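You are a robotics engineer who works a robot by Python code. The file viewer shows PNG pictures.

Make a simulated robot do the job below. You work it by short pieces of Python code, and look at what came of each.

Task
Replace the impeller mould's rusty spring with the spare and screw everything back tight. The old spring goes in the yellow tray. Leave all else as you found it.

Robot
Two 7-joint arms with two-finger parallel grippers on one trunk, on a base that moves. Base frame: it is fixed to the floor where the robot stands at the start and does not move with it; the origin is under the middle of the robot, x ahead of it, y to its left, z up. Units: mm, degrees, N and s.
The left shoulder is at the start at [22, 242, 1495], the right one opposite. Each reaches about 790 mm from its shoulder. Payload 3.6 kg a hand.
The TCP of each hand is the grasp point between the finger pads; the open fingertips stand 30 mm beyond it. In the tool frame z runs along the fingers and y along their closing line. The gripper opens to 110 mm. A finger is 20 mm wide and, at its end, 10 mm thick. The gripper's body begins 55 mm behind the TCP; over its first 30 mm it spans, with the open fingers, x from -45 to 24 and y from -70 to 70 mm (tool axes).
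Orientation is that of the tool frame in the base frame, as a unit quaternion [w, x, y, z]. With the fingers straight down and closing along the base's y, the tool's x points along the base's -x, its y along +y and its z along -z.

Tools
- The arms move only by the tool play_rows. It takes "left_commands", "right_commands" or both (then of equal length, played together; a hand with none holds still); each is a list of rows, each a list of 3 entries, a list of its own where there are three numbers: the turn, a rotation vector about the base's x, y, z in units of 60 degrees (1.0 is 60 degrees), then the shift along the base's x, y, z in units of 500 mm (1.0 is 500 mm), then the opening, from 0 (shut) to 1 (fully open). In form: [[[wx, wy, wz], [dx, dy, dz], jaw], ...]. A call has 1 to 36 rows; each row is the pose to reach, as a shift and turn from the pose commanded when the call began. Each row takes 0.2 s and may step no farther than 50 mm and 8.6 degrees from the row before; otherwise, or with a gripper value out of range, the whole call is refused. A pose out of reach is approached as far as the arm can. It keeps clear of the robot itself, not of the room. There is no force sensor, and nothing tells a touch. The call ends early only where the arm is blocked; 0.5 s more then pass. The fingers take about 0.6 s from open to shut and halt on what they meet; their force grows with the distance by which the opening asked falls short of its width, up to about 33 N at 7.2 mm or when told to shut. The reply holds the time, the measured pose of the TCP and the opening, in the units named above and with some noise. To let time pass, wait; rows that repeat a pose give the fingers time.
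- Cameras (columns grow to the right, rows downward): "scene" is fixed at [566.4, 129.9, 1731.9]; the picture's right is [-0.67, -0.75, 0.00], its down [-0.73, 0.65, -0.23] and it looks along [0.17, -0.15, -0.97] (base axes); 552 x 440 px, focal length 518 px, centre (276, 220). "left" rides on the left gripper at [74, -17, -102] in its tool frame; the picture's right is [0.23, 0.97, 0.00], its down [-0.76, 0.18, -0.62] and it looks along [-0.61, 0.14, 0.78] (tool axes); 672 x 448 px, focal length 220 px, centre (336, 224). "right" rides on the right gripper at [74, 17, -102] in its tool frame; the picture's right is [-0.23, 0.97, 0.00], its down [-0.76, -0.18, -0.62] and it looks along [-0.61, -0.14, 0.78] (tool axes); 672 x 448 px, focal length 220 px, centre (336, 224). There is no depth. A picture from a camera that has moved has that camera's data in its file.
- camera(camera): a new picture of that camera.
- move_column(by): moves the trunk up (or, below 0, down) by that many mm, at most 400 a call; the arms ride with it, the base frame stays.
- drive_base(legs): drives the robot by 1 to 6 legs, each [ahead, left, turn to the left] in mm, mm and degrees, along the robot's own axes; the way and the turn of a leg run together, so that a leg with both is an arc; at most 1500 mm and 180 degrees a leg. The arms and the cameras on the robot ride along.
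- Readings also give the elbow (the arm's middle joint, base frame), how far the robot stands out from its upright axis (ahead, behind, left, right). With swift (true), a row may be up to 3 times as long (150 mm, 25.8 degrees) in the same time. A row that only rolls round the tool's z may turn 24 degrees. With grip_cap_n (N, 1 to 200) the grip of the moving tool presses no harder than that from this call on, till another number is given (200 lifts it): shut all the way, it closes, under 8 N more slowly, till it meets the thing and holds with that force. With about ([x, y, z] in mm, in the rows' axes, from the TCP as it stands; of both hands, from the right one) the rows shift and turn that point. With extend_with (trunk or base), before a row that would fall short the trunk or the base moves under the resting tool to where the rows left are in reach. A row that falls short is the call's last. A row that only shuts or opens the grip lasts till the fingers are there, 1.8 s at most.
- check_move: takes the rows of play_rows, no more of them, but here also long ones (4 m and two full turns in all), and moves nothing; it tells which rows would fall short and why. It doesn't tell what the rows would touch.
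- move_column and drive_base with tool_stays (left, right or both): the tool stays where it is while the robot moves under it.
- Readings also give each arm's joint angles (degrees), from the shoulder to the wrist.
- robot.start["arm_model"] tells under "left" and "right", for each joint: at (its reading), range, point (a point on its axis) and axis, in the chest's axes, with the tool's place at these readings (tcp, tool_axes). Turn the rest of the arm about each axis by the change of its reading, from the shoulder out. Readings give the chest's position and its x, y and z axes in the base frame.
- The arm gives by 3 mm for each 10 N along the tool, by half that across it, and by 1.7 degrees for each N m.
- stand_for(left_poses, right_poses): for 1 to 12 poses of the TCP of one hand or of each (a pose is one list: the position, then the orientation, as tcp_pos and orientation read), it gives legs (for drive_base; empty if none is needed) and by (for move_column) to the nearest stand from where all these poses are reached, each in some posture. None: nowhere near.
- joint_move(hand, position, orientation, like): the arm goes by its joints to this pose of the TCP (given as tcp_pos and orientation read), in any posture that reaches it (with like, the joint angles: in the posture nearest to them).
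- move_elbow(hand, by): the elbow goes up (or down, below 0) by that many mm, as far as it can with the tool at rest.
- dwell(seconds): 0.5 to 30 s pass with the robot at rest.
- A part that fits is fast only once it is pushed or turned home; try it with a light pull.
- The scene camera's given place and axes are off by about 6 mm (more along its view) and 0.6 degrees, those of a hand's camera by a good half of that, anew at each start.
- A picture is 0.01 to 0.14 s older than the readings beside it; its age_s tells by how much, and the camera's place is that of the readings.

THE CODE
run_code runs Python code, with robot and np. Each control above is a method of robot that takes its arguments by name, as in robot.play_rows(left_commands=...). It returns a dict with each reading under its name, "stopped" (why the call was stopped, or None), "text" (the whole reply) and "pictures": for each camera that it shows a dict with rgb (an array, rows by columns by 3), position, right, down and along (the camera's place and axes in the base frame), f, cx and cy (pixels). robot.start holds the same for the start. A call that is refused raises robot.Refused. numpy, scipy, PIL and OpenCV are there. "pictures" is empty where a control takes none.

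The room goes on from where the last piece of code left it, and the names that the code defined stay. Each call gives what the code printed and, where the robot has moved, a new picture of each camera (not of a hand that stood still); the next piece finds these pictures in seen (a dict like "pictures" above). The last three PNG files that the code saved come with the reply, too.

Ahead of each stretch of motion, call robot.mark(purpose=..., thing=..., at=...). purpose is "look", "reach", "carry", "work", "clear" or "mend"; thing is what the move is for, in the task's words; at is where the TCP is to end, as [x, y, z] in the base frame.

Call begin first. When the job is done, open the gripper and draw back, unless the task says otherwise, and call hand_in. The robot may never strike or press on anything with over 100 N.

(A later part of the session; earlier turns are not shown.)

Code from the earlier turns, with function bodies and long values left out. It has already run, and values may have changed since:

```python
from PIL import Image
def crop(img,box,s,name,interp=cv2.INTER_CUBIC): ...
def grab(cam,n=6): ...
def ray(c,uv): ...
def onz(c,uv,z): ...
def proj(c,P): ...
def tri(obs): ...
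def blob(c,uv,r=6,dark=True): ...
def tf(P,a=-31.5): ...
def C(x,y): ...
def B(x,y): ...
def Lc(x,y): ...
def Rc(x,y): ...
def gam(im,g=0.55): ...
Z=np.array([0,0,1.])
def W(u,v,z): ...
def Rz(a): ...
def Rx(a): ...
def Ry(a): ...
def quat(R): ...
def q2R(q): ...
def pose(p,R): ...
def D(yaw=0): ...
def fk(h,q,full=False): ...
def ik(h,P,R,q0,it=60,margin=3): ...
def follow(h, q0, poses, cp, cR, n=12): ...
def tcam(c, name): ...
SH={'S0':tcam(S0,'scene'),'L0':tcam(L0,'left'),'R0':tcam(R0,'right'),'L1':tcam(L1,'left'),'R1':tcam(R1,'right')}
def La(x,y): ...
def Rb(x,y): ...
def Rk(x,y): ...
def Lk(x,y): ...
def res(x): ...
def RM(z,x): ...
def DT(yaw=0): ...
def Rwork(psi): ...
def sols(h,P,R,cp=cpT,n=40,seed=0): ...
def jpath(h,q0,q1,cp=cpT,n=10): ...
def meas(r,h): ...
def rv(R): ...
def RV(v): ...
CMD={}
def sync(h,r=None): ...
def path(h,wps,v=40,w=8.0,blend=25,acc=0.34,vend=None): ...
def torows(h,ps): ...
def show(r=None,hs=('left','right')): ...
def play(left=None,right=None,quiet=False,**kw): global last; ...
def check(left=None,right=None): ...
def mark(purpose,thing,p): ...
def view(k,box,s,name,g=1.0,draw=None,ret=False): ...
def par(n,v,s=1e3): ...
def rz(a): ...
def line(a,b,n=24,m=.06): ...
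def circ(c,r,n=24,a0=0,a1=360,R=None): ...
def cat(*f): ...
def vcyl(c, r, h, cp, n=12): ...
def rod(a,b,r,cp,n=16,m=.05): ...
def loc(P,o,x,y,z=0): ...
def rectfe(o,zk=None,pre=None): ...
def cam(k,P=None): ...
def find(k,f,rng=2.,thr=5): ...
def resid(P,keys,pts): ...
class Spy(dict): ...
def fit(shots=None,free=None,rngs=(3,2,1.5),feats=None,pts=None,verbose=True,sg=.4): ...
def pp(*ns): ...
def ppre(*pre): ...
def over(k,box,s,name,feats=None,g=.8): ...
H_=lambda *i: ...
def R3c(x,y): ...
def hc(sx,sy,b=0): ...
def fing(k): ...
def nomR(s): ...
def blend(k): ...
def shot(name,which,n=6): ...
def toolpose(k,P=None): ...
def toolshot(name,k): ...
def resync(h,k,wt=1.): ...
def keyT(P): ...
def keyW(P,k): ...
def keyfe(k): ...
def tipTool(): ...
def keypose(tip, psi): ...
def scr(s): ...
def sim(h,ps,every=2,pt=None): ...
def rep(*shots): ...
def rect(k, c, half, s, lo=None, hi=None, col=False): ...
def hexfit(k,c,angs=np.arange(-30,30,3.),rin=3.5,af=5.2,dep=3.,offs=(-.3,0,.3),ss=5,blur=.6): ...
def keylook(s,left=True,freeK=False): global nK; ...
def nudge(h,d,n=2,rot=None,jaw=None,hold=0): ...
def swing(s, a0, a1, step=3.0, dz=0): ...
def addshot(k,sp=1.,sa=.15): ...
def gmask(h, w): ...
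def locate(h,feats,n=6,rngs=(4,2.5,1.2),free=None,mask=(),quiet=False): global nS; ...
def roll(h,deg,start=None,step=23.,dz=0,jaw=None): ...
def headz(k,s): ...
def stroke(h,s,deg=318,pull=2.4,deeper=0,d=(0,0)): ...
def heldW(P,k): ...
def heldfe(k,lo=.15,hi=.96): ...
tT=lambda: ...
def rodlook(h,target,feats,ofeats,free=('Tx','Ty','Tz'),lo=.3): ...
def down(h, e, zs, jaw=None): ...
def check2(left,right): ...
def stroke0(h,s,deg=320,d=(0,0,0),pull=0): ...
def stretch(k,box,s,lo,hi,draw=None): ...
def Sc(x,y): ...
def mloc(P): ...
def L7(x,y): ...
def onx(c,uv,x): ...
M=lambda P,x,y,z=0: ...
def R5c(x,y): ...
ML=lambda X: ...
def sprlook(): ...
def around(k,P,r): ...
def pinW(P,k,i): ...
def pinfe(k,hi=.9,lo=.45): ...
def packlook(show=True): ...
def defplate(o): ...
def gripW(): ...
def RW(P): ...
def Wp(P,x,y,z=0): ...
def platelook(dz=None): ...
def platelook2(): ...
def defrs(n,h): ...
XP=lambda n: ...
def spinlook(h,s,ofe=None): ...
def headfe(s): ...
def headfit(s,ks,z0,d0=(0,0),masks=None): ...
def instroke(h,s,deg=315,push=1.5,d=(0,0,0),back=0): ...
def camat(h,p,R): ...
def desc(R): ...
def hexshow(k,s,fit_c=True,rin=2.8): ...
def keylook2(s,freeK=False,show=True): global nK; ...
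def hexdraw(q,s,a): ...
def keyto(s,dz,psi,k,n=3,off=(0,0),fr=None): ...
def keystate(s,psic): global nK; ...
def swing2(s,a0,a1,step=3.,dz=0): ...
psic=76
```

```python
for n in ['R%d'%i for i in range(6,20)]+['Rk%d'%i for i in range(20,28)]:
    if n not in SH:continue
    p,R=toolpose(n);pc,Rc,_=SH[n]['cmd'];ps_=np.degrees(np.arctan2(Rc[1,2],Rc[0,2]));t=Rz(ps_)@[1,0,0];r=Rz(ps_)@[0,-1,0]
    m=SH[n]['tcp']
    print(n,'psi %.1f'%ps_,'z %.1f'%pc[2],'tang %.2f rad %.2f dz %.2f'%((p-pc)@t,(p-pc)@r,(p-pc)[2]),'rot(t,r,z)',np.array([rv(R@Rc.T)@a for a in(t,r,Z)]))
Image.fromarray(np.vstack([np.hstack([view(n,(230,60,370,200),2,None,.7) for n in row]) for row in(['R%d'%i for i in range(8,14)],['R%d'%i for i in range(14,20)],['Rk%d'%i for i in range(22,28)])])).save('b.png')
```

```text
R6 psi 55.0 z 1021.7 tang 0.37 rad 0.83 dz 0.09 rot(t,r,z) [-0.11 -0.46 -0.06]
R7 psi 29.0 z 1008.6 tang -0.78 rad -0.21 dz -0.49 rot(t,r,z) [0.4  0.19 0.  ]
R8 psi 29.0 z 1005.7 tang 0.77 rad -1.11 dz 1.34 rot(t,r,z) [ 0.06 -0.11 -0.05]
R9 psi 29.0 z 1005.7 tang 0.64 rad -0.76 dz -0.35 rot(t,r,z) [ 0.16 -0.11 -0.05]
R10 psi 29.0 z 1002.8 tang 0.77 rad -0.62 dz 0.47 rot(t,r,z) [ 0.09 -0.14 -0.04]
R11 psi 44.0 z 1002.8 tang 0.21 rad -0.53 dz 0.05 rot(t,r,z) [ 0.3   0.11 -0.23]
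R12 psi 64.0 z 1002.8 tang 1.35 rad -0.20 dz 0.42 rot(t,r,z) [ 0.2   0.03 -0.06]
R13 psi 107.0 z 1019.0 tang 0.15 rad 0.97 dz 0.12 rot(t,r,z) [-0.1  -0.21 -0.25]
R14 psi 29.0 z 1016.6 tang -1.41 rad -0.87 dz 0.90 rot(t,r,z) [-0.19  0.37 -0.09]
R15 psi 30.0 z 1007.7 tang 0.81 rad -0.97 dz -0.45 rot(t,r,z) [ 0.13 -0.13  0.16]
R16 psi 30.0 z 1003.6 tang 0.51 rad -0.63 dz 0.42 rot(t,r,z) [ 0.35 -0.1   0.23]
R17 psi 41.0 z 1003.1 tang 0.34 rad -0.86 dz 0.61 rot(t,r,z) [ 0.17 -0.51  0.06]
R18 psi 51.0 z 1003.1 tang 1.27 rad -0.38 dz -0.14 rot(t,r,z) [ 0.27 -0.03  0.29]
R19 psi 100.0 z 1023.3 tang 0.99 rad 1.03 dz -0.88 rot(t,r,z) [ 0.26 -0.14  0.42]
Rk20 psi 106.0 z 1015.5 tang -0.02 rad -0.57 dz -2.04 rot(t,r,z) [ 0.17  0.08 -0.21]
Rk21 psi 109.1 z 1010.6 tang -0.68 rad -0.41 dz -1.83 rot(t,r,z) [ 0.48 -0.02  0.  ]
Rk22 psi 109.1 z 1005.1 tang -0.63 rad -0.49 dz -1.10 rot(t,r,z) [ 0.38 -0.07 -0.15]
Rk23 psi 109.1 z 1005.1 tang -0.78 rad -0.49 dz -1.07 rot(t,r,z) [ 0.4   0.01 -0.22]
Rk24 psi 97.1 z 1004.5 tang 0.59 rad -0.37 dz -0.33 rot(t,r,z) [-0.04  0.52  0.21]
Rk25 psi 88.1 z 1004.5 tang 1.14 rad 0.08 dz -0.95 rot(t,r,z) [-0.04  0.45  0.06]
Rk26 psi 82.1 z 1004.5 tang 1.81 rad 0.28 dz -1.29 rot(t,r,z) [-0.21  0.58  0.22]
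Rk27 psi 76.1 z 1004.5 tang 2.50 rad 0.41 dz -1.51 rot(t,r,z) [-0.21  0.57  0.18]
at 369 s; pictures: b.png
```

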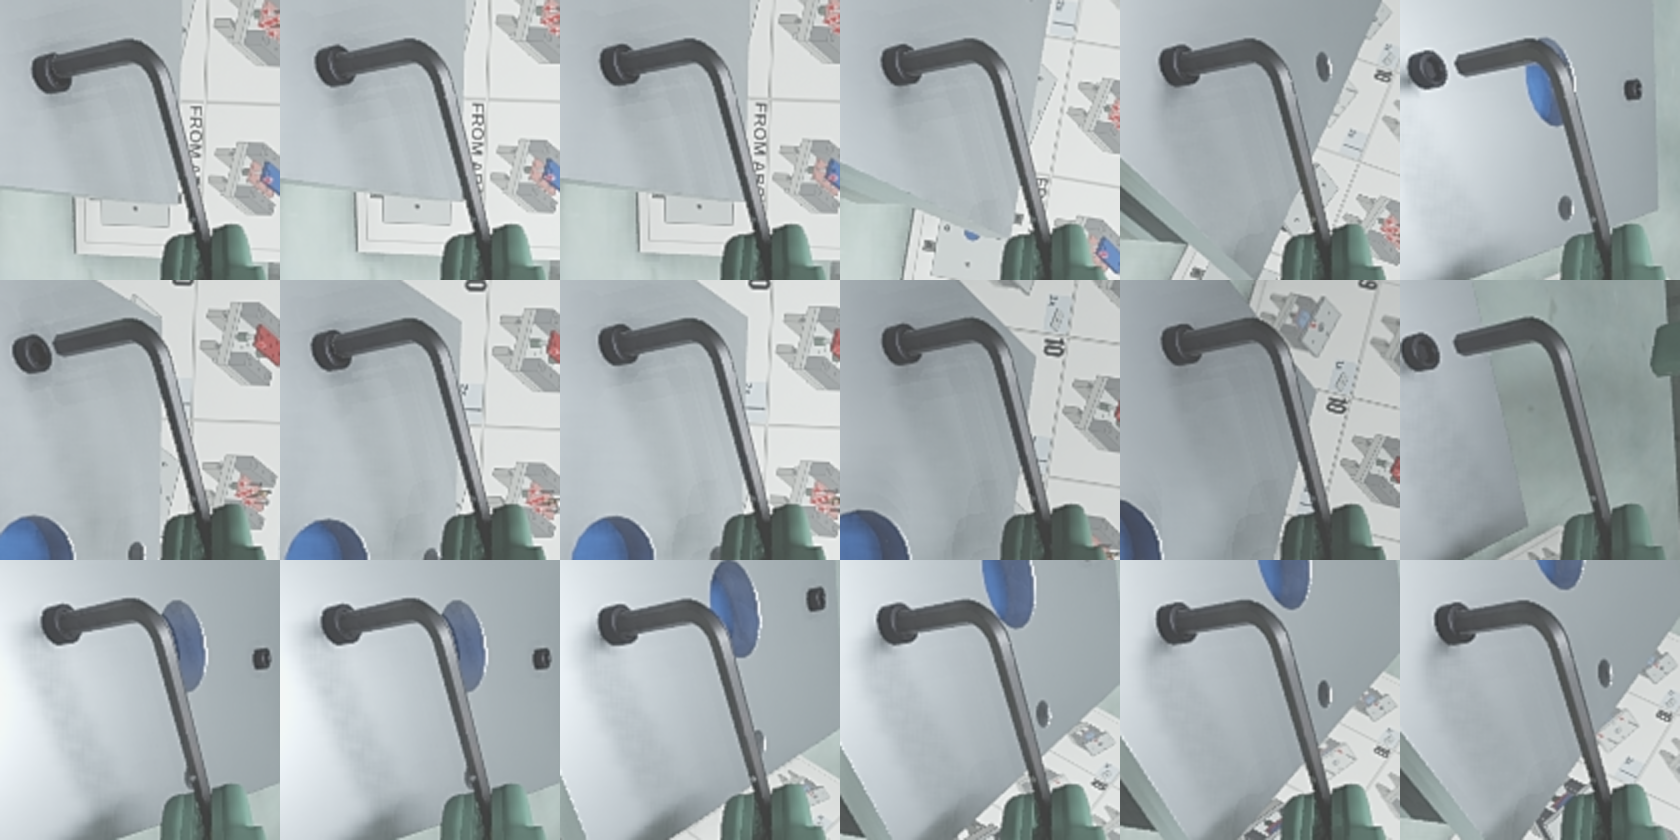

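```python
ps=swing2('R',76,34,3,0);sim('right',ps,1);check(right=ps)
```

```text
0 [ 699.  263. 1004.]  cam [ 606.  208. 1070.] [ 55.  40. -93.  96. 107. -14.  43.] 0.2
1 [ 697.  260. 1004.]  cam [ 601.  211. 1070.] [  64.   40. -106.   98.   89.   -2.   62.] 0.2
2 [ 694.  258. 1004.]  cam [ 596.  213. 1070.] [ 50.  42. -88. 100.  69. -13.  80.] 0.2
3 [ 692.  255. 1004.]  cam [ 591.  216. 1070.] [ 43.  42. -80. 102.  59. -18.  88.] 0.1
4 [ 690.  253. 1004.]  cam [ 587.  219. 1070.] [ 37.  42. -73. 104.  52. -22.  95.] 0.0
5 [ 687.  251. 1004.]  cam [ 583.  222. 1070.] [ 31.  41. -67. 106.  46. -26. 100.] 0.0
6 [ 684.  249. 1004.]  cam [ 578.  225. 1070.] [ 27.  40. -62. 108.  41. -29. 104.] 0.0
7 [ 681.  247. 1004.]  cam [ 575.  229. 1070.] [ 22.  39. -58. 109.  36. -32. 108.] 0.0
8 [ 678.  245. 1004.]  cam [ 571.  233. 1070.] [ 18.  37. -54. 111.  32. -35. 112.] 0.0
9 [ 675.  244. 1004.]  cam [ 567.  237. 1070.] [ 14.  36. -51. 112.  28. -37. 115.] 0.0
10 [ 672.  242. 1004.]  cam [ 564.  241. 1070.] [ 11.  34. -48. 114.  24. -40. 118.] 0.0
11 [ 669.  241. 1004.]  cam [ 561.  246. 1070.] [  8.  32. -46. 115.  20. -42. 120.] 0.0
12 [ 666.  240. 1004.]  cam [ 558.  250. 1070.] [  5.  30. -44. 116.  17. -45. 122.] 0.0
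13 [ 662.  239. 1004.]  cam [ 555.  255. 1070.] [  2.  27. -42. 117.  13. -47. 124.] 0.0
right every row is in reach
at 369 s; pictures: scene
```

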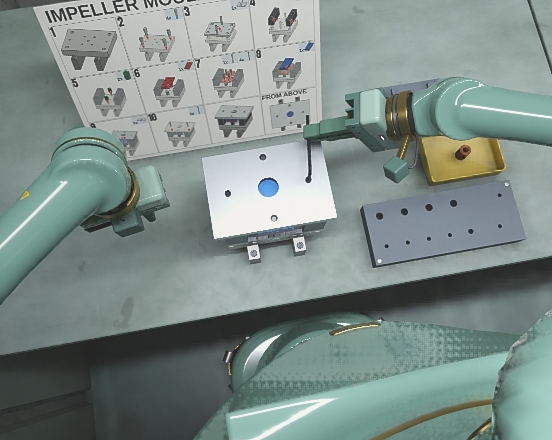

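```python
play(right=swing2('R',76,66,2,0));psic=66
k,e,psi=keystate('R',psic)
```

```text
t 370.3 rows 5
right at [ 695.13  260.49 1003.9 ] err [ 1.47  3.44 -0.56] rot [ 0.24 -0.6   0.15] w 4.4 q [  76   36 -123  100  114   15   39] el [ 552. -103. 1284.]
Rk28 sR:20/0.17 pR:21/0.12 pB:22/0.05 pF:0/0.00 pPB:24/0.29 pC:30/0.13 pPF:0/0.00 KlRk28:32/0.13 KsRk28:22/0.11 [ 0.72 -1.3  -0.94 -0.01  0.   -0.14]
Lk28 pF:24/0.06 pL:24/0.10 pB:22/0.41 pC:40/0.20 pPF:24/0.24 pPB:24/0.14 sL:24/0.22 sR:21/0.15 KlRk28:20/0.21 KsRk28:24/0.11 [ 0.78 -0.42  0.67  0.09  0.07 -0.18]
Rk28 tip [-0.06  0.01 -2.86] axis [ -0.96   0.6  -57.29] psi key 70.1 cmd 66.0 | hand err tangential 2.60 [ 1.43  2.21 -1.03] rot [ 0.3  -0.64  0.03] w 4.4
  slip in grip [-0.05 -0.73 -3.56  0.23  4.24 -0.43]
at 370 s; pictures: scene, right, a.png
```

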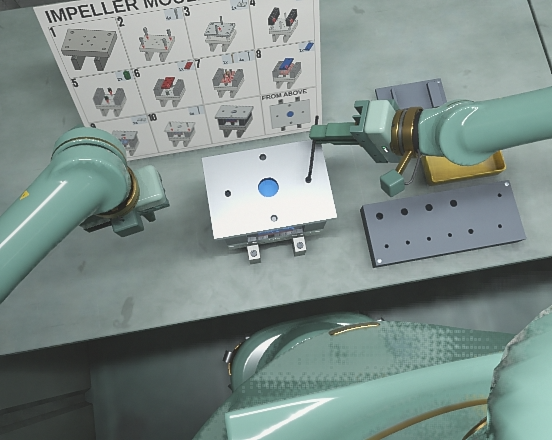

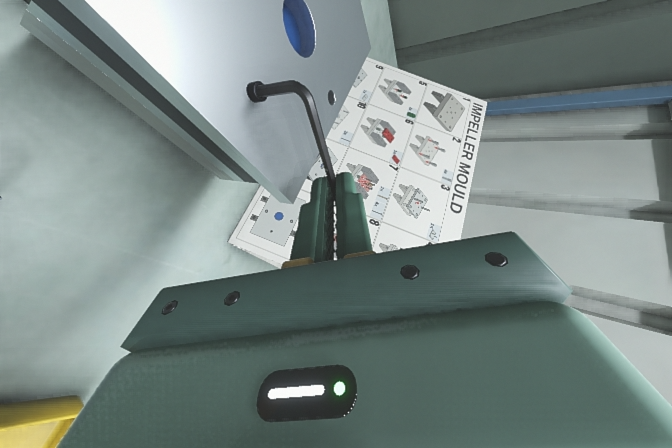

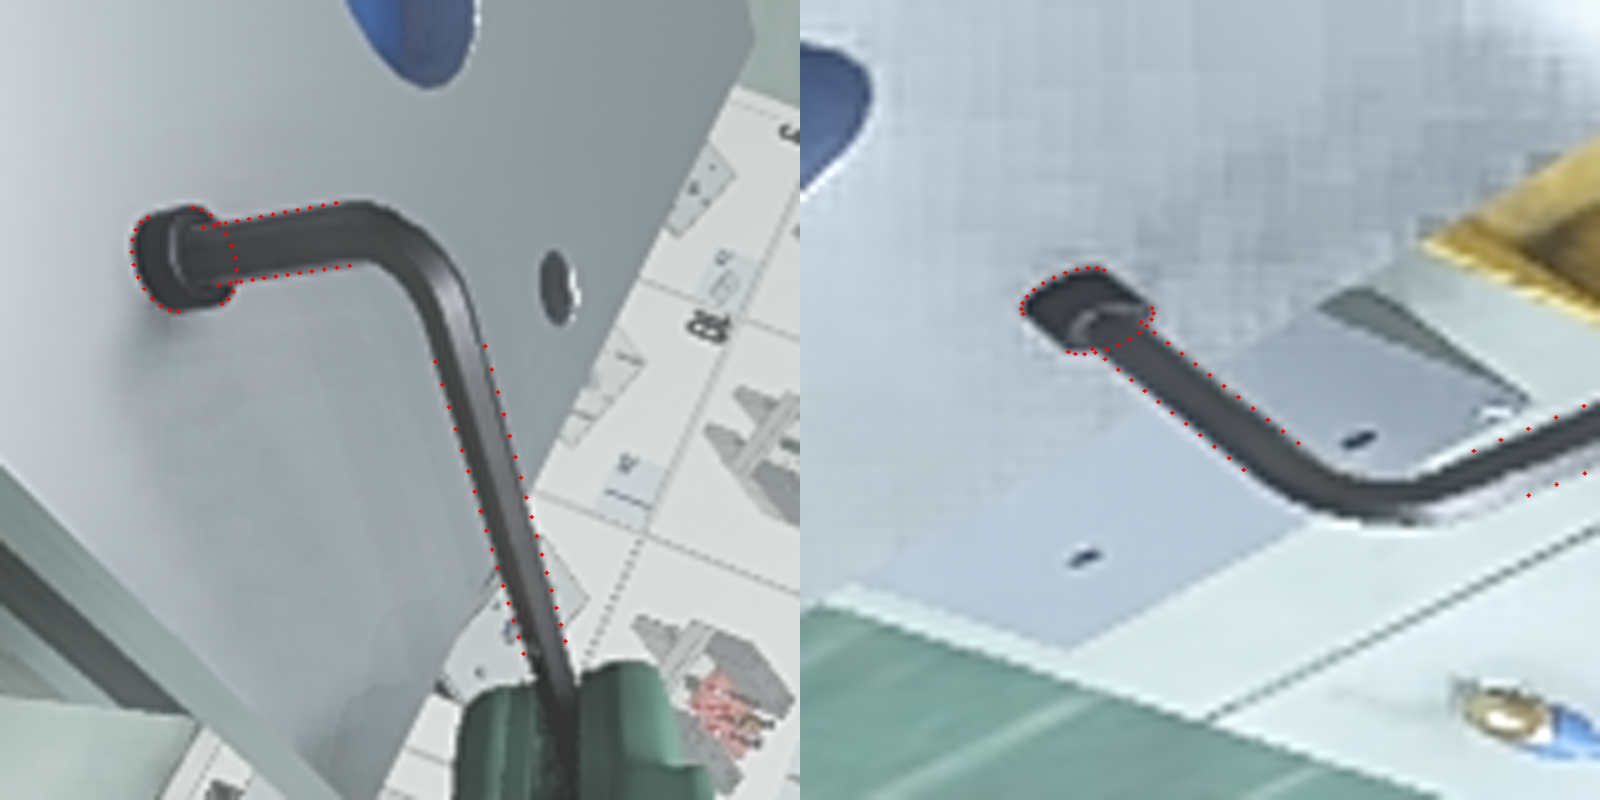

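```python
check(right=swing2('R',66,24,3,0))
t=robot.check_move(right_commands=torows('right',swing2('R',66,56,2,0)))['text'];print(t)
if 'every row is in reach' in t and 'short' not in t:
    play(right=swing2('R',66,56,2,0));psic=56
    k,e,psi=keystate('R',psic)
```

```text
right every row is in reach
every row is in reach
t 371.6 rows 5
right at [ 686.05  251.76 1003.9 ] err [ 1.02  2.25 -0.56] rot [ 0.43 -0.78  0.6 ] w 4.4 q [  79   34 -131  106  128   32   23] el [ 562.  -95. 1298.]
Rk29 sR:20/0.14 pR:21/0.07 pB:23/0.08 pF:0/0.00 pPB:24/0.20 pC:22/0.06 pPF:0/0.00 KlRk29:32/0.16 KsRk29:22/0.12 [ 0.62 -0.12 -0.35  0.02  0.1  -0.13]
Lk29 pF:24/0.05 pL:24/0.07 pB:22/0.39 pC:40/0.20 pPF:24/0.28 pPB:24/0.17 sL:24/0.21 sR:21/0.10 KlRk29:20/0.24 KsRk29:24/0.24 [ 0.52 -0.41  1.09  0.14  0.04 -0.16]
Rk29 tip [-0.16 -0.19 -2.92] axis [ -0.96   0.37 -57.29] psi key 60.5 cmd 56.0 | hand err tangential 3.13 [ 2.33  2.2  -1.16] rot [ 0.34 -0.66  0.37] w 4.4
  slip in grip [-0.   -0.88 -3.66  0.73  4.18 -0.64]
at 372 s; pictures: scene, right, a.png
```

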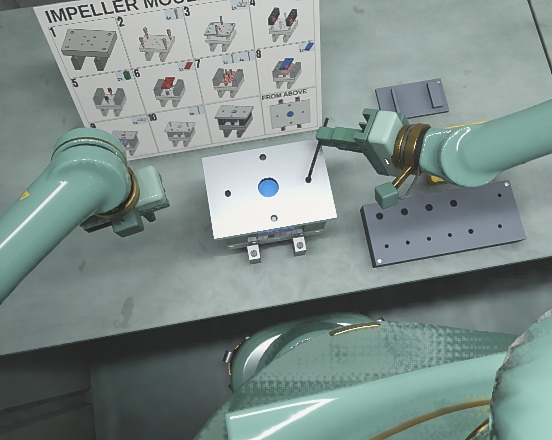

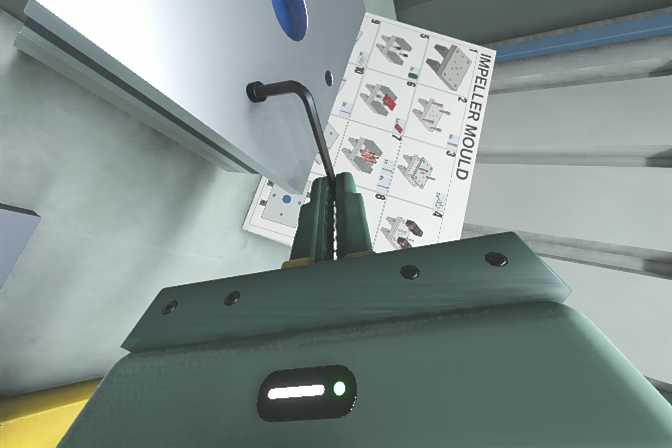

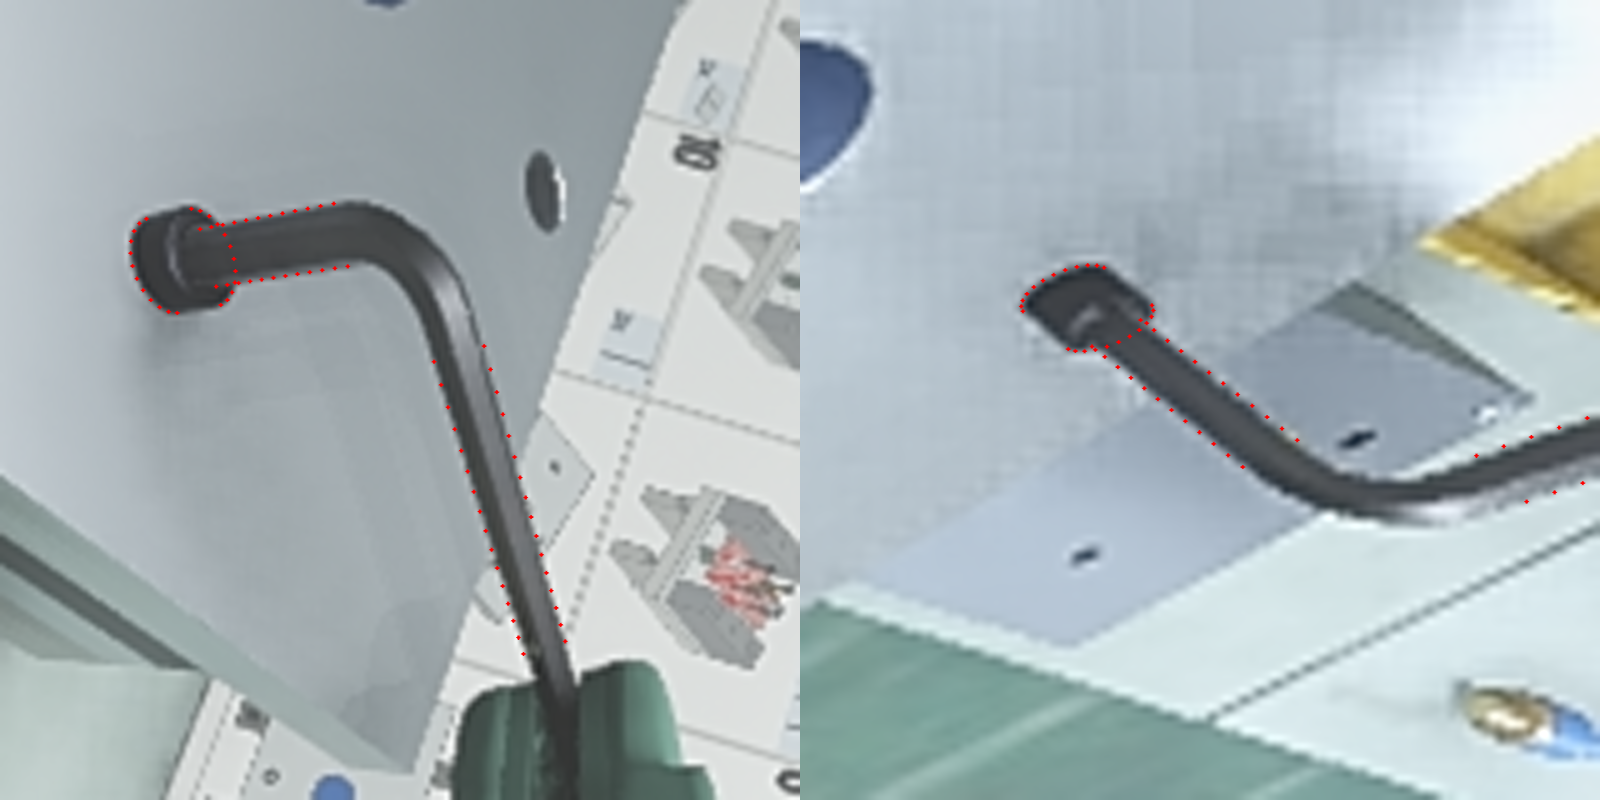

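```python
def lag(k,psic): return (toolpose(k)[0]-CMD['right'][0])@(Rz(psic)@[1,0,0])
for a in(48,40):
    l0=lag(k,psic)
    play(right=swing2('R',psic,a,2.7,0));psic=a
    k,e,psi=keystate('R',psic)
    if lag(k,psic)-l0>1.5 or lag(k,psic)-l0<-1.5 or e[2]>-2.2:break
```

```text
t 372.4 rows 3
right at [ 679.18  247.67 1003.8 ] err [ 1.91  3.03 -0.66] rot [ 0.19 -0.74  0.65] w 4.4 q [  77   35 -130  111  134   44   13] el [ 558.  -93. 1287.]
Rk30 sR:20/0.14 pR:18/0.09 pB:18/0.06 pF:1/0.02 pPB:24/0.25 pC:16/0.06 pPF:0/0.00 KlRk30:32/0.18 KsRk30:22/0.14 [ 0.14 -0.67 -0.76 -0.07  0.05 -0.18]
Lk30 pF:24/0.09 pL:24/0.08 pB:22/0.34 pC:40/0.24 pPF:24/0.27 pPB:24/0.15 sL:24/0.13 sR:21/0.10 KlRk30:19/0.30 KsRk30:24/0.35 [ 0.7  -0.26  1.11  0.14  0.06 -0.17]
Rk30 tip [-0.12 -0.08 -2.93] axis [ -0.7    0.41 -57.29] psi key 52.7 cmd 48.0 | hand err tangential 3.17 [ 2.64  1.89 -0.78] rot [ 0.18 -0.71  0.42] w 4.4
  slip in grip [ 0.   -1.08 -3.38  0.63  4.26 -0.85]
t 373.5 rows 3
right at [ 671.96  242.42 1003.5 ] err [ 3.05  1.53 -0.96] rot [-0.08 -0.74  0.74] w 4.4 q [  75   34 -130  114  136   57    6] el [ 557.  -93. 1278.]
Rk31 sR:20/0.10 pR:19/0.11 pB:16/0.11 pF:2/0.16 pPB:24/0.30 pC:11/0.07 pPF:0/0.00 KlRk31:32/0.19 KsRk31:23/0.15 [ 0.8   0.01 -0.23  0.08  0.02 -0.12]
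Lk31 pF:24/0.11 pL:24/0.09 pB:22/0.34 pC:40/0.19 pPF:24/0.46 pPB:24/0.18 sL:24/0.12 sR:21/0.15 KlRk31:22/0.33 KsRk31:23/0.30 [ 0.51 -0.31  0.86  0.09  0.03 -0.16]
Rk31 tip [ 0.12  0.08 -3.04] axis [ -0.3    0.57 -57.3 ] psi key 44.7 cmd 40.0 | hand err tangential 3.55 [ 3.25  1.65 -0.88] rot [ 0.03 -0.72  0.59] w 4.4
  slip in grip [ 0.   -1.06 -3.4   0.3   3.96 -0.85]
at 373 s; pictures: scene, right, a.png
```

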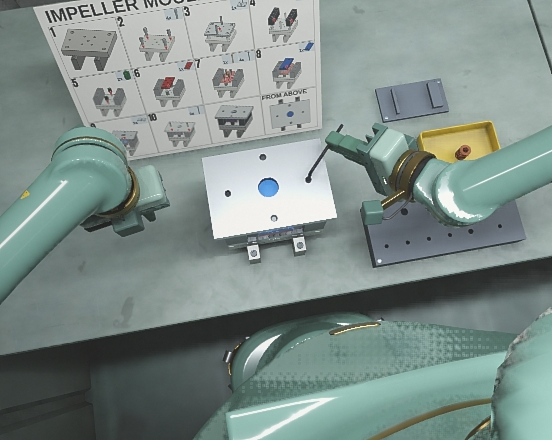

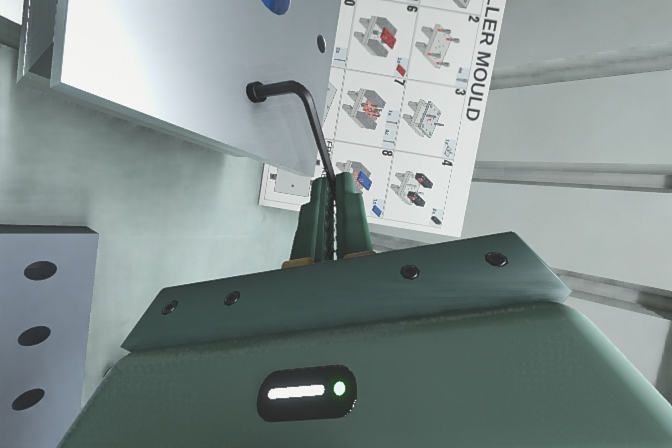

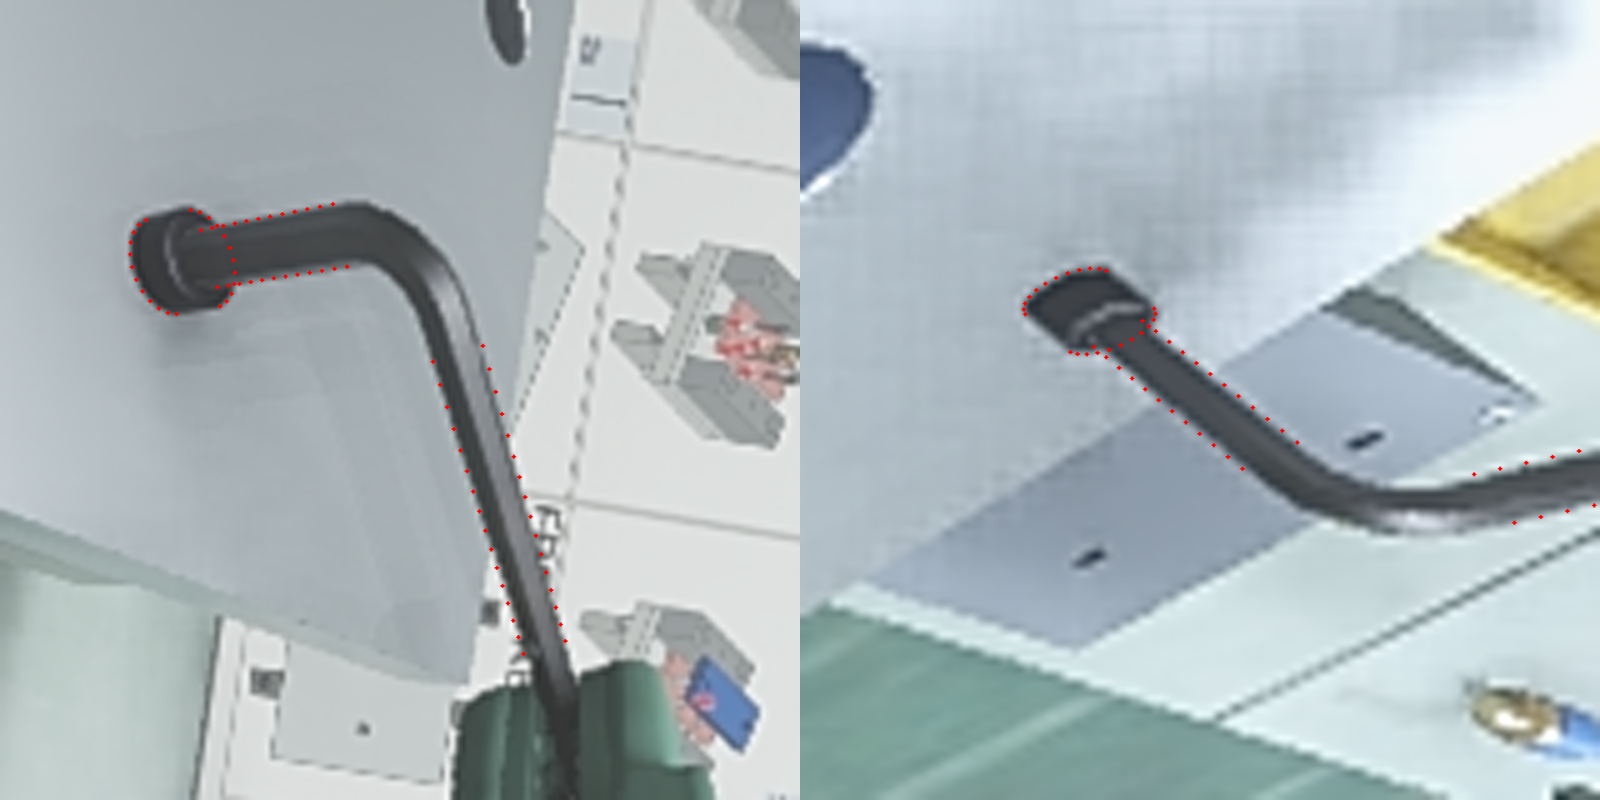

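```python
print([n for n in SH if n[0]=='L' and n[1:].isdigit() and 200<int(n[1:])<218])
ims=[]
for q in ['L%d'%i for i in range(205,213)]+['L214','Lk20','Rk20']:
    if q not in SH:continue
    if q[1]!='k' and q!='L214':
        headfit('L',[q],0.) if q=='L212' else None
    c=scr('L')
    if q in('L211','L212','L214','Lk20','Rk20'):
        o=hexfit(q,c,rin=2.8,offs=(-.6,-.3,0,.3,.6));print(q,' '.join('%d:%.2f'%(a,b) for a,b in o[:,:2]),'best',o[o[:,1].argmin()])
        ims.append(rect(q,c,6,30))
Image.fromarray(np.hstack(ims)).save('b.png')
```

```text
['L201', 'L203', 'L204', 'L206', 'L207', 'L208', 'L209', 'L210', 'L211', 'L212', 'L214', 'L216']
L211 -30:0.76 -27:0.75 -24:0.77 -21:0.79 -18:0.81 -15:0.85 -12:0.89 -9:0.89 -6:0.88 -3:0.87 0:0.83 3:0.84 6:0.84 9:0.80 12:0.79 15:0.79 18:0.79 21:0.79 24:0.79 27:0.79 best [-27.     0.75   0.6    0.3 ]
head -0.4121020350970639 0.6809800663786518 -0.1736528814873194 [np.float64(0.51), np.float64(0.89), np.float64(1.59)]
L212 -30:1.32 -27:1.37 -24:1.54 -21:1.89 -18:1.86 -15:1.97 -12:2.17 -9:2.25 -6:2.34 -3:2.22 0:2.02 3:1.79 6:1.54 9:1.27 12:1.26 15:1.35 18:1.38 21:1.32 24:1.27 27:1.31 best [12.    1.26 -0.6  -0.3 ]
L214 -30:5.96 -27:6.02 -24:6.15 -21:6.23 -18:6.40 -15:5.98 -12:5.55 -9:5.24 -6:5.02 -3:5.00 0:4.86 3:4.78 6:5.05 9:5.48 12:5.66 15:5.43 18:5.34 21:5.36 24:5.46 27:5.72 best [3.   4.78 0.3  0.3 ]
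Lk20 -30:3.50 -27:3.59 -24:3.68 -21:3.79 -18:3.74 -15:3.55 -12:3.40 -9:3.25 -6:3.15 -3:3.09 0:2.94 3:2.89 6:3.01 9:2.98 12:3.09 15:3.11 18:3.13 21:3.16 24:3.24 27:3.37 best [3.   2.89 0.3  0.6 ]
Rk20 -30:6.36 -27:6.34 -24:6.33 -21:6.28 -18:6.32 -15:6.58 -12:6.67 -9:6.82 -6:6.84 -3:6.84 0:6.69 3:6.79 6:6.79 9:6.77 12:6.76 15:6.76 18:6.71 21:6.62 24:6.58 27:6.44 best [-21.     6.28   0.6    0.6 ]
at 373 s; pictures: a.png, b.png
```

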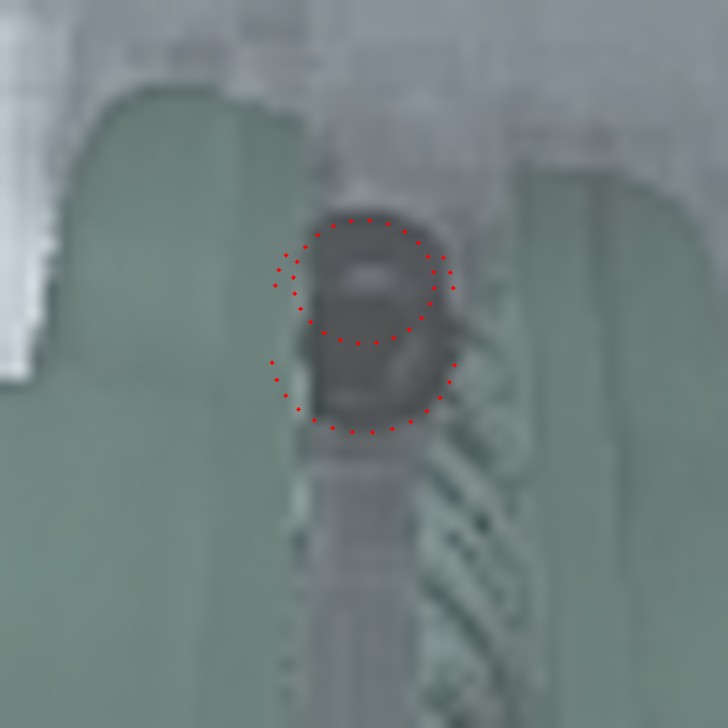

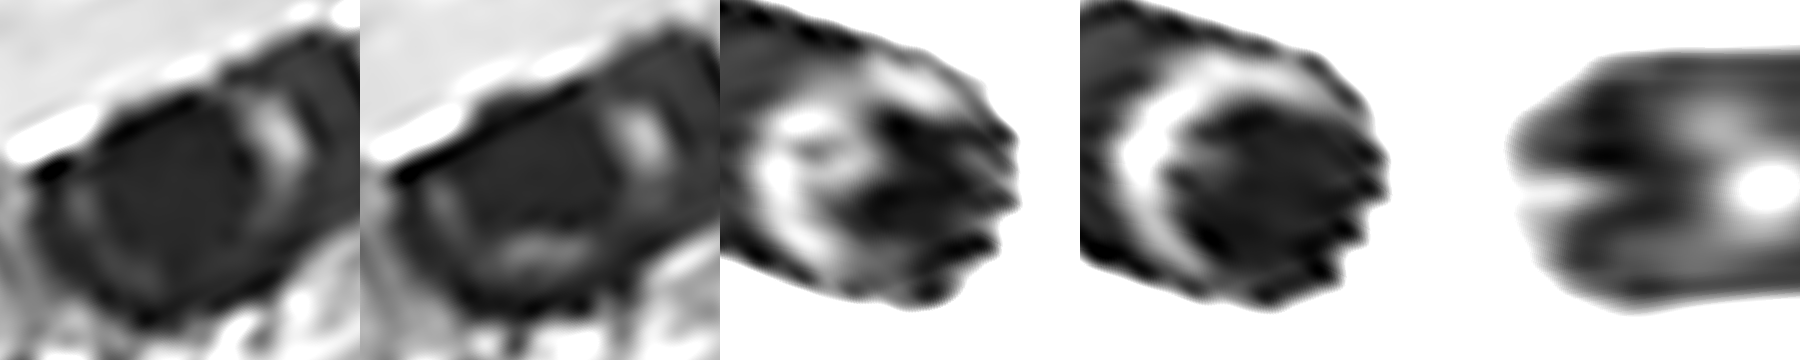

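```python
t=robot.check_move(right_commands=torows('right',swing2('R',40,16,3,0)))['text'];print(t)
for a in(32,25):
    l0=lag(k,psic)
    play(right=swing2('R',psic,a,2.7,0));psic=a
    k,e,psi=keystate('R',psic)
    if lag(k,psic)-l0>1.5 or lag(k,psic)-l0<-1.5 or e[2]>-2.2:break
```

```text
every row is in reach
t 374.6 rows 3
right at [ 663.47  239.8  1004.8 ] err [3.37 1.46 0.34] rot [ 0.13 -0.88  0.5 ] w 4.5 q [  70   34 -126  117  136   70   -2] el [ 553.  -90. 1260.]
Rk32 sR:20/0.15 pR:18/0.19 pB:14/0.19 pF:3/0.06 pPB:24/0.22 pC:0/0.00 pPF:0/0.00 KlRk32:31/0.18 KsRk32:23/0.14 [ 0.35 -1.36 -0.98 -0.02  0.1  -0.11]
Lk32 pF:24/0.10 pL:24/0.05 pB:22/0.32 pC:40/0.18 pPF:24/0.24 pPB:24/0.17 sL:24/0.13 sR:23/0.09 KlRk32:24/0.34 KsRk32:23/0.21 [-0.11 -0.34  0.14  0.1   0.06 -0.13]
Rk32 tip [ 0.15  0.03 -3.13] axis [ -0.16   0.59 -57.3 ] psi key 37.0 cmd 32.0 | hand err tangential 3.69 [ 3.59  1.23 -0.91] rot [ 0.05 -0.84  0.38] w 4.5
  slip in grip [ 0.   -1.35 -3.62  0.42  4.41 -1.19]
t 375.4 rows 3
right at [ 656.53  239.07 1003.6 ] err [ 4.36  1.93 -0.86] rot [-0.02 -0.92  0.99] w 4.5 q [  67   32 -124  118  135   81   -5] el [ 549.  -79. 1244.]
Rk33 sR:20/0.11 pR:23/0.57 pB:12/0.16 pF:4/0.04 pPB:16/0.16 pC:0/0.00 pPF:0/0.00 KlRk33:32/0.11 KsRk33:23/0.15 [ 0.26 -1.17 -1.07 -0.1  -0.06 -0.13]
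Lk33 pF:24/0.09 pL:24/0.11 pB:22/0.33 pC:40/0.15 pPF:24/0.40 pPB:24/0.18 sL:24/0.15 sR:21/0.11 KlRk33:26/0.42 KsRk33:23/0.10 [-0.05 -0.38  0.15  0.14  0.01 -0.16]
Rk33 tip [ 0.1   0.08 -3.1 ] axis [ -0.04   0.7  -57.3 ] psi key 31.0 cmd 25.0 | hand err tangential 4.46 [ 4.43  1.05 -0.75] rot [-0.14 -0.95  0.84] w 4.5
  slip in grip [-0.07 -1.5  -3.86  0.38  4.97 -1.3 ]
at 375 s; pictures: scene, right, a.png
```

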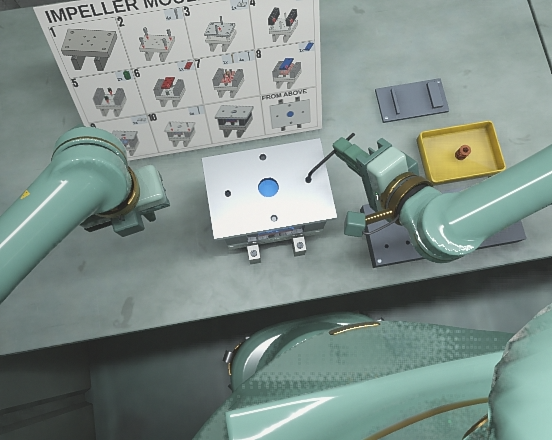

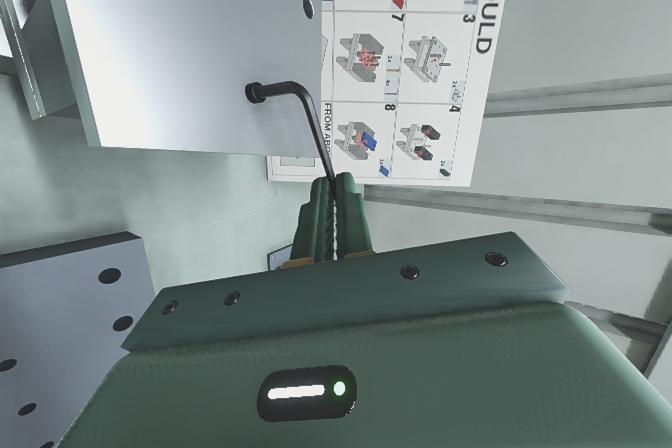

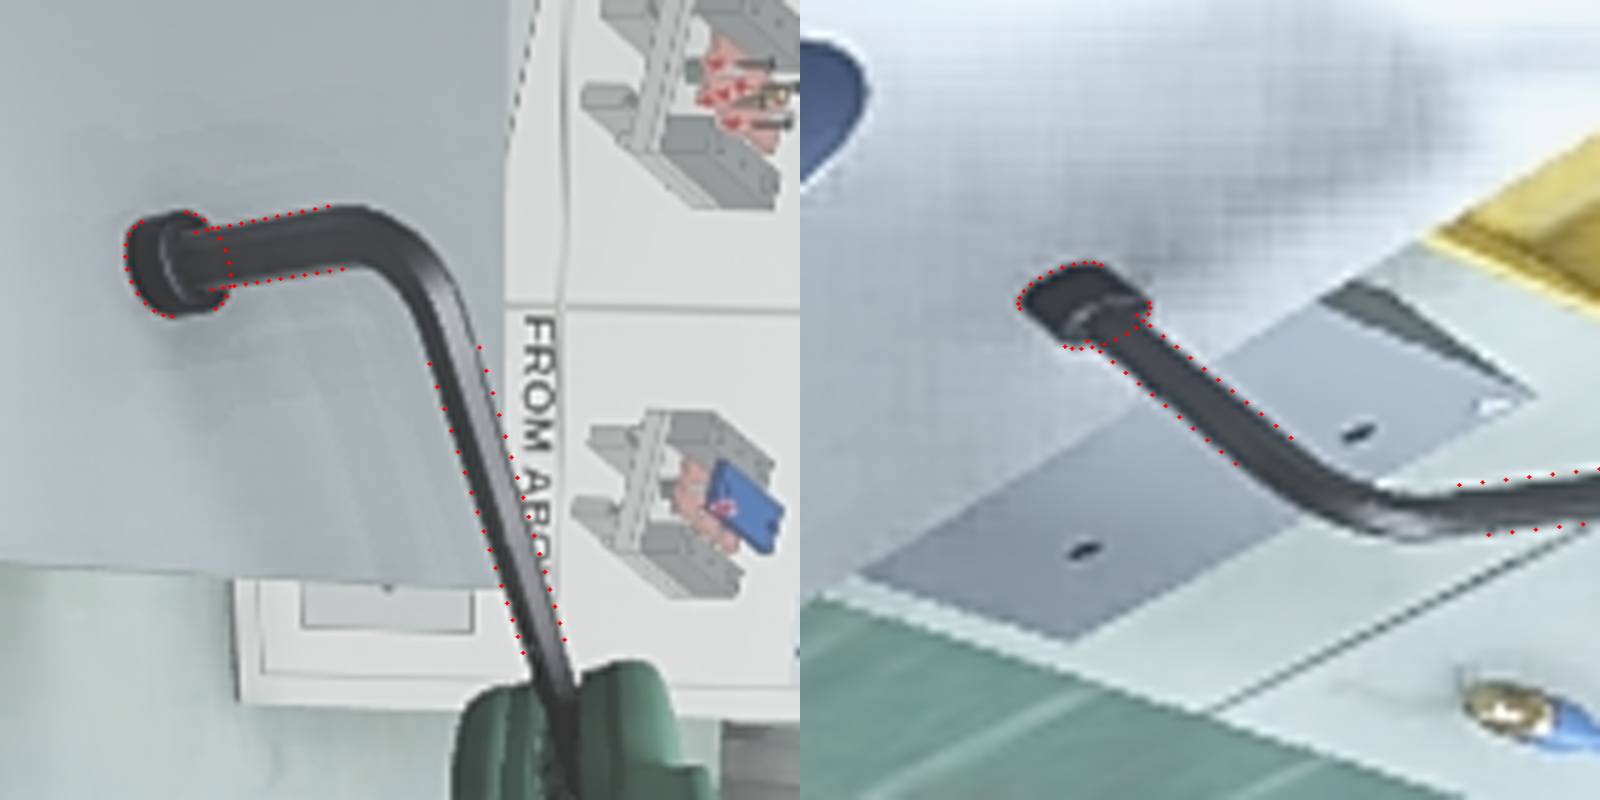

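```python
play(right=swing2('R',psic,18,2.4,0));psic=18
k,e,psi=keystate('R',psic)
```

```text
t 376.4 rows 3
right at [ 649.31  238.04 1003.7 ] err [ 5.16  1.13 -0.76] rot [-0.06 -0.9   1.07] w 4.3 q [  65   29 -122  119  133   93   -9] el [ 549.  -67. 1232.]
Rk34 sR:20/0.15 pR:23/0.34 pB:12/0.19 pF:5/0.06 pPB:0/0.00 pC:0/0.00 pPF:0/0.00 KlRk34:31/0.13 KsRk34:23/0.17 [ 0.45 -0.92 -1.02 -0.02 -0.04 -0.03]
Lk34 pF:24/0.14 pL:24/0.11 pB:22/0.31 pC:40/0.16 pPF:24/0.44 pPB:24/0.17 sL:24/0.13 sR:22/0.11 KlRk34:29/0.45 KsRk34:24/0.13 [-0.09 -0.37  0.25  0.17  0.01 -0.14]
Rk34 tip [ 0.01 -0.04 -3.17] axis [ -0.43   0.58 -57.3 ] psi key 25.1 cmd 18.0 | hand err tangential 5.92 [ 5.97  0.79 -0.92] rot [-0.2  -0.97  1.06] w 4.3
  slip in grip [-0.11 -1.96 -4.73  0.9   5.77 -1.72]
at 376 s; pictures: scene, right, a.png
```

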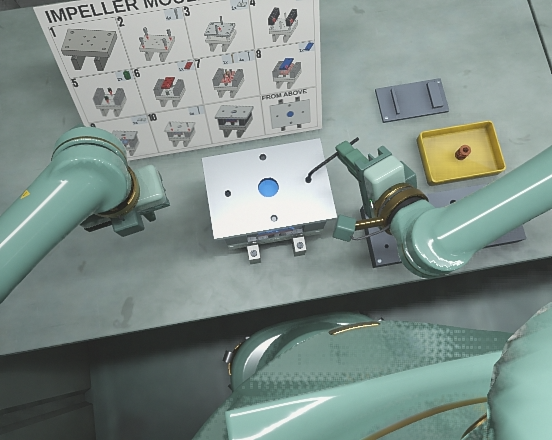

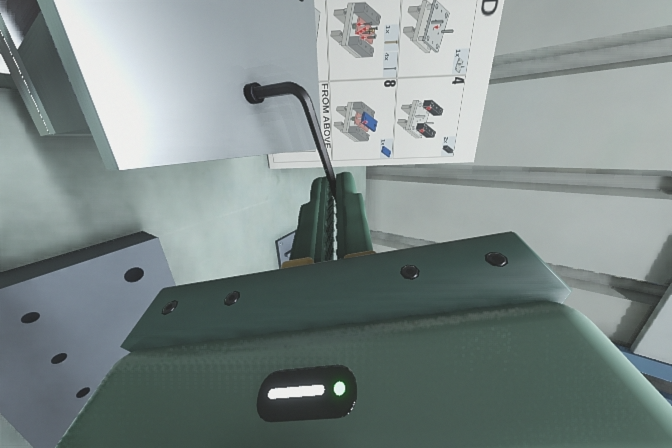

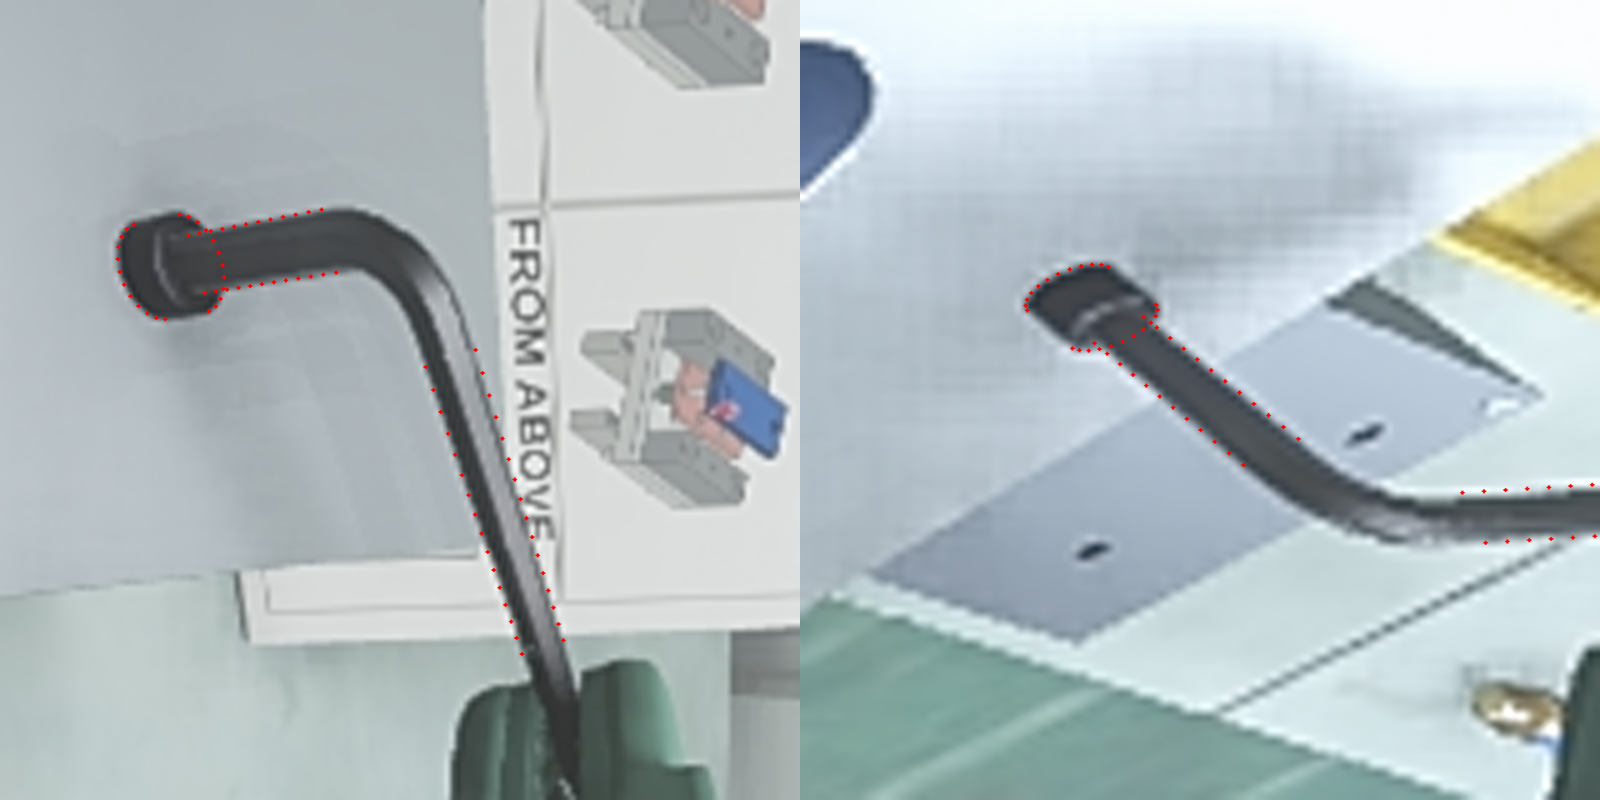

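```python
pa,Ra=toolpose(k);pc,Rc,_=CMD['right'];d=(pa-pc)*[1,1,0];r=rv(Ra@Rc.T)
play(right=[(pc+d*a,RV(r*a)@Rc,0) for a in(.5,1.)])
k,e,psi=keystate('R',psic+1)
```

```text
t 377.0 rows 2
right at [ 649.69  237.8  1003.3 ] err [-0.43  0.11 -1.16] rot [-0.24 -0.14  0.62] w 3.9 q [  65   29 -122  118  133   92   -9] el [ 550.  -65. 1232.]
Rk35 sR:20/0.16 pR:22/0.29 pB:11/0.19 pF:5/0.05 pPB:0/0.00 pC:0/0.00 pPF:0/0.00 KlRk35:32/0.17 KsRk35:23/0.17 [ 0.9  -0.35 -0.65 -0.08 -0.02 -0.06]
Lk35 pF:24/0.08 pL:24/0.09 pB:22/0.31 pC:40/0.20 pPF:24/0.20 pPB:24/0.12 sL:24/0.13 sR:21/0.12 KlRk35:28/0.38 KsRk35:23/0.08 [ 0.51  0.12  0.59  0.16 -0.02 -0.15]
Rk35 tip [ 0.02 -0.09 -3.22] axis [ -0.43   0.65 -57.29] psi key 25.5 cmd 19.0 | hand err tangential 0.31 [ 0.37 -0.14 -1.19] rot [-0.31 -0.22  0.51] w 3.9
  slip in grip [-0.04 -1.35 -4.84  0.96  5.85 -1.28]
at 377 s; pictures: scene, a.png
```

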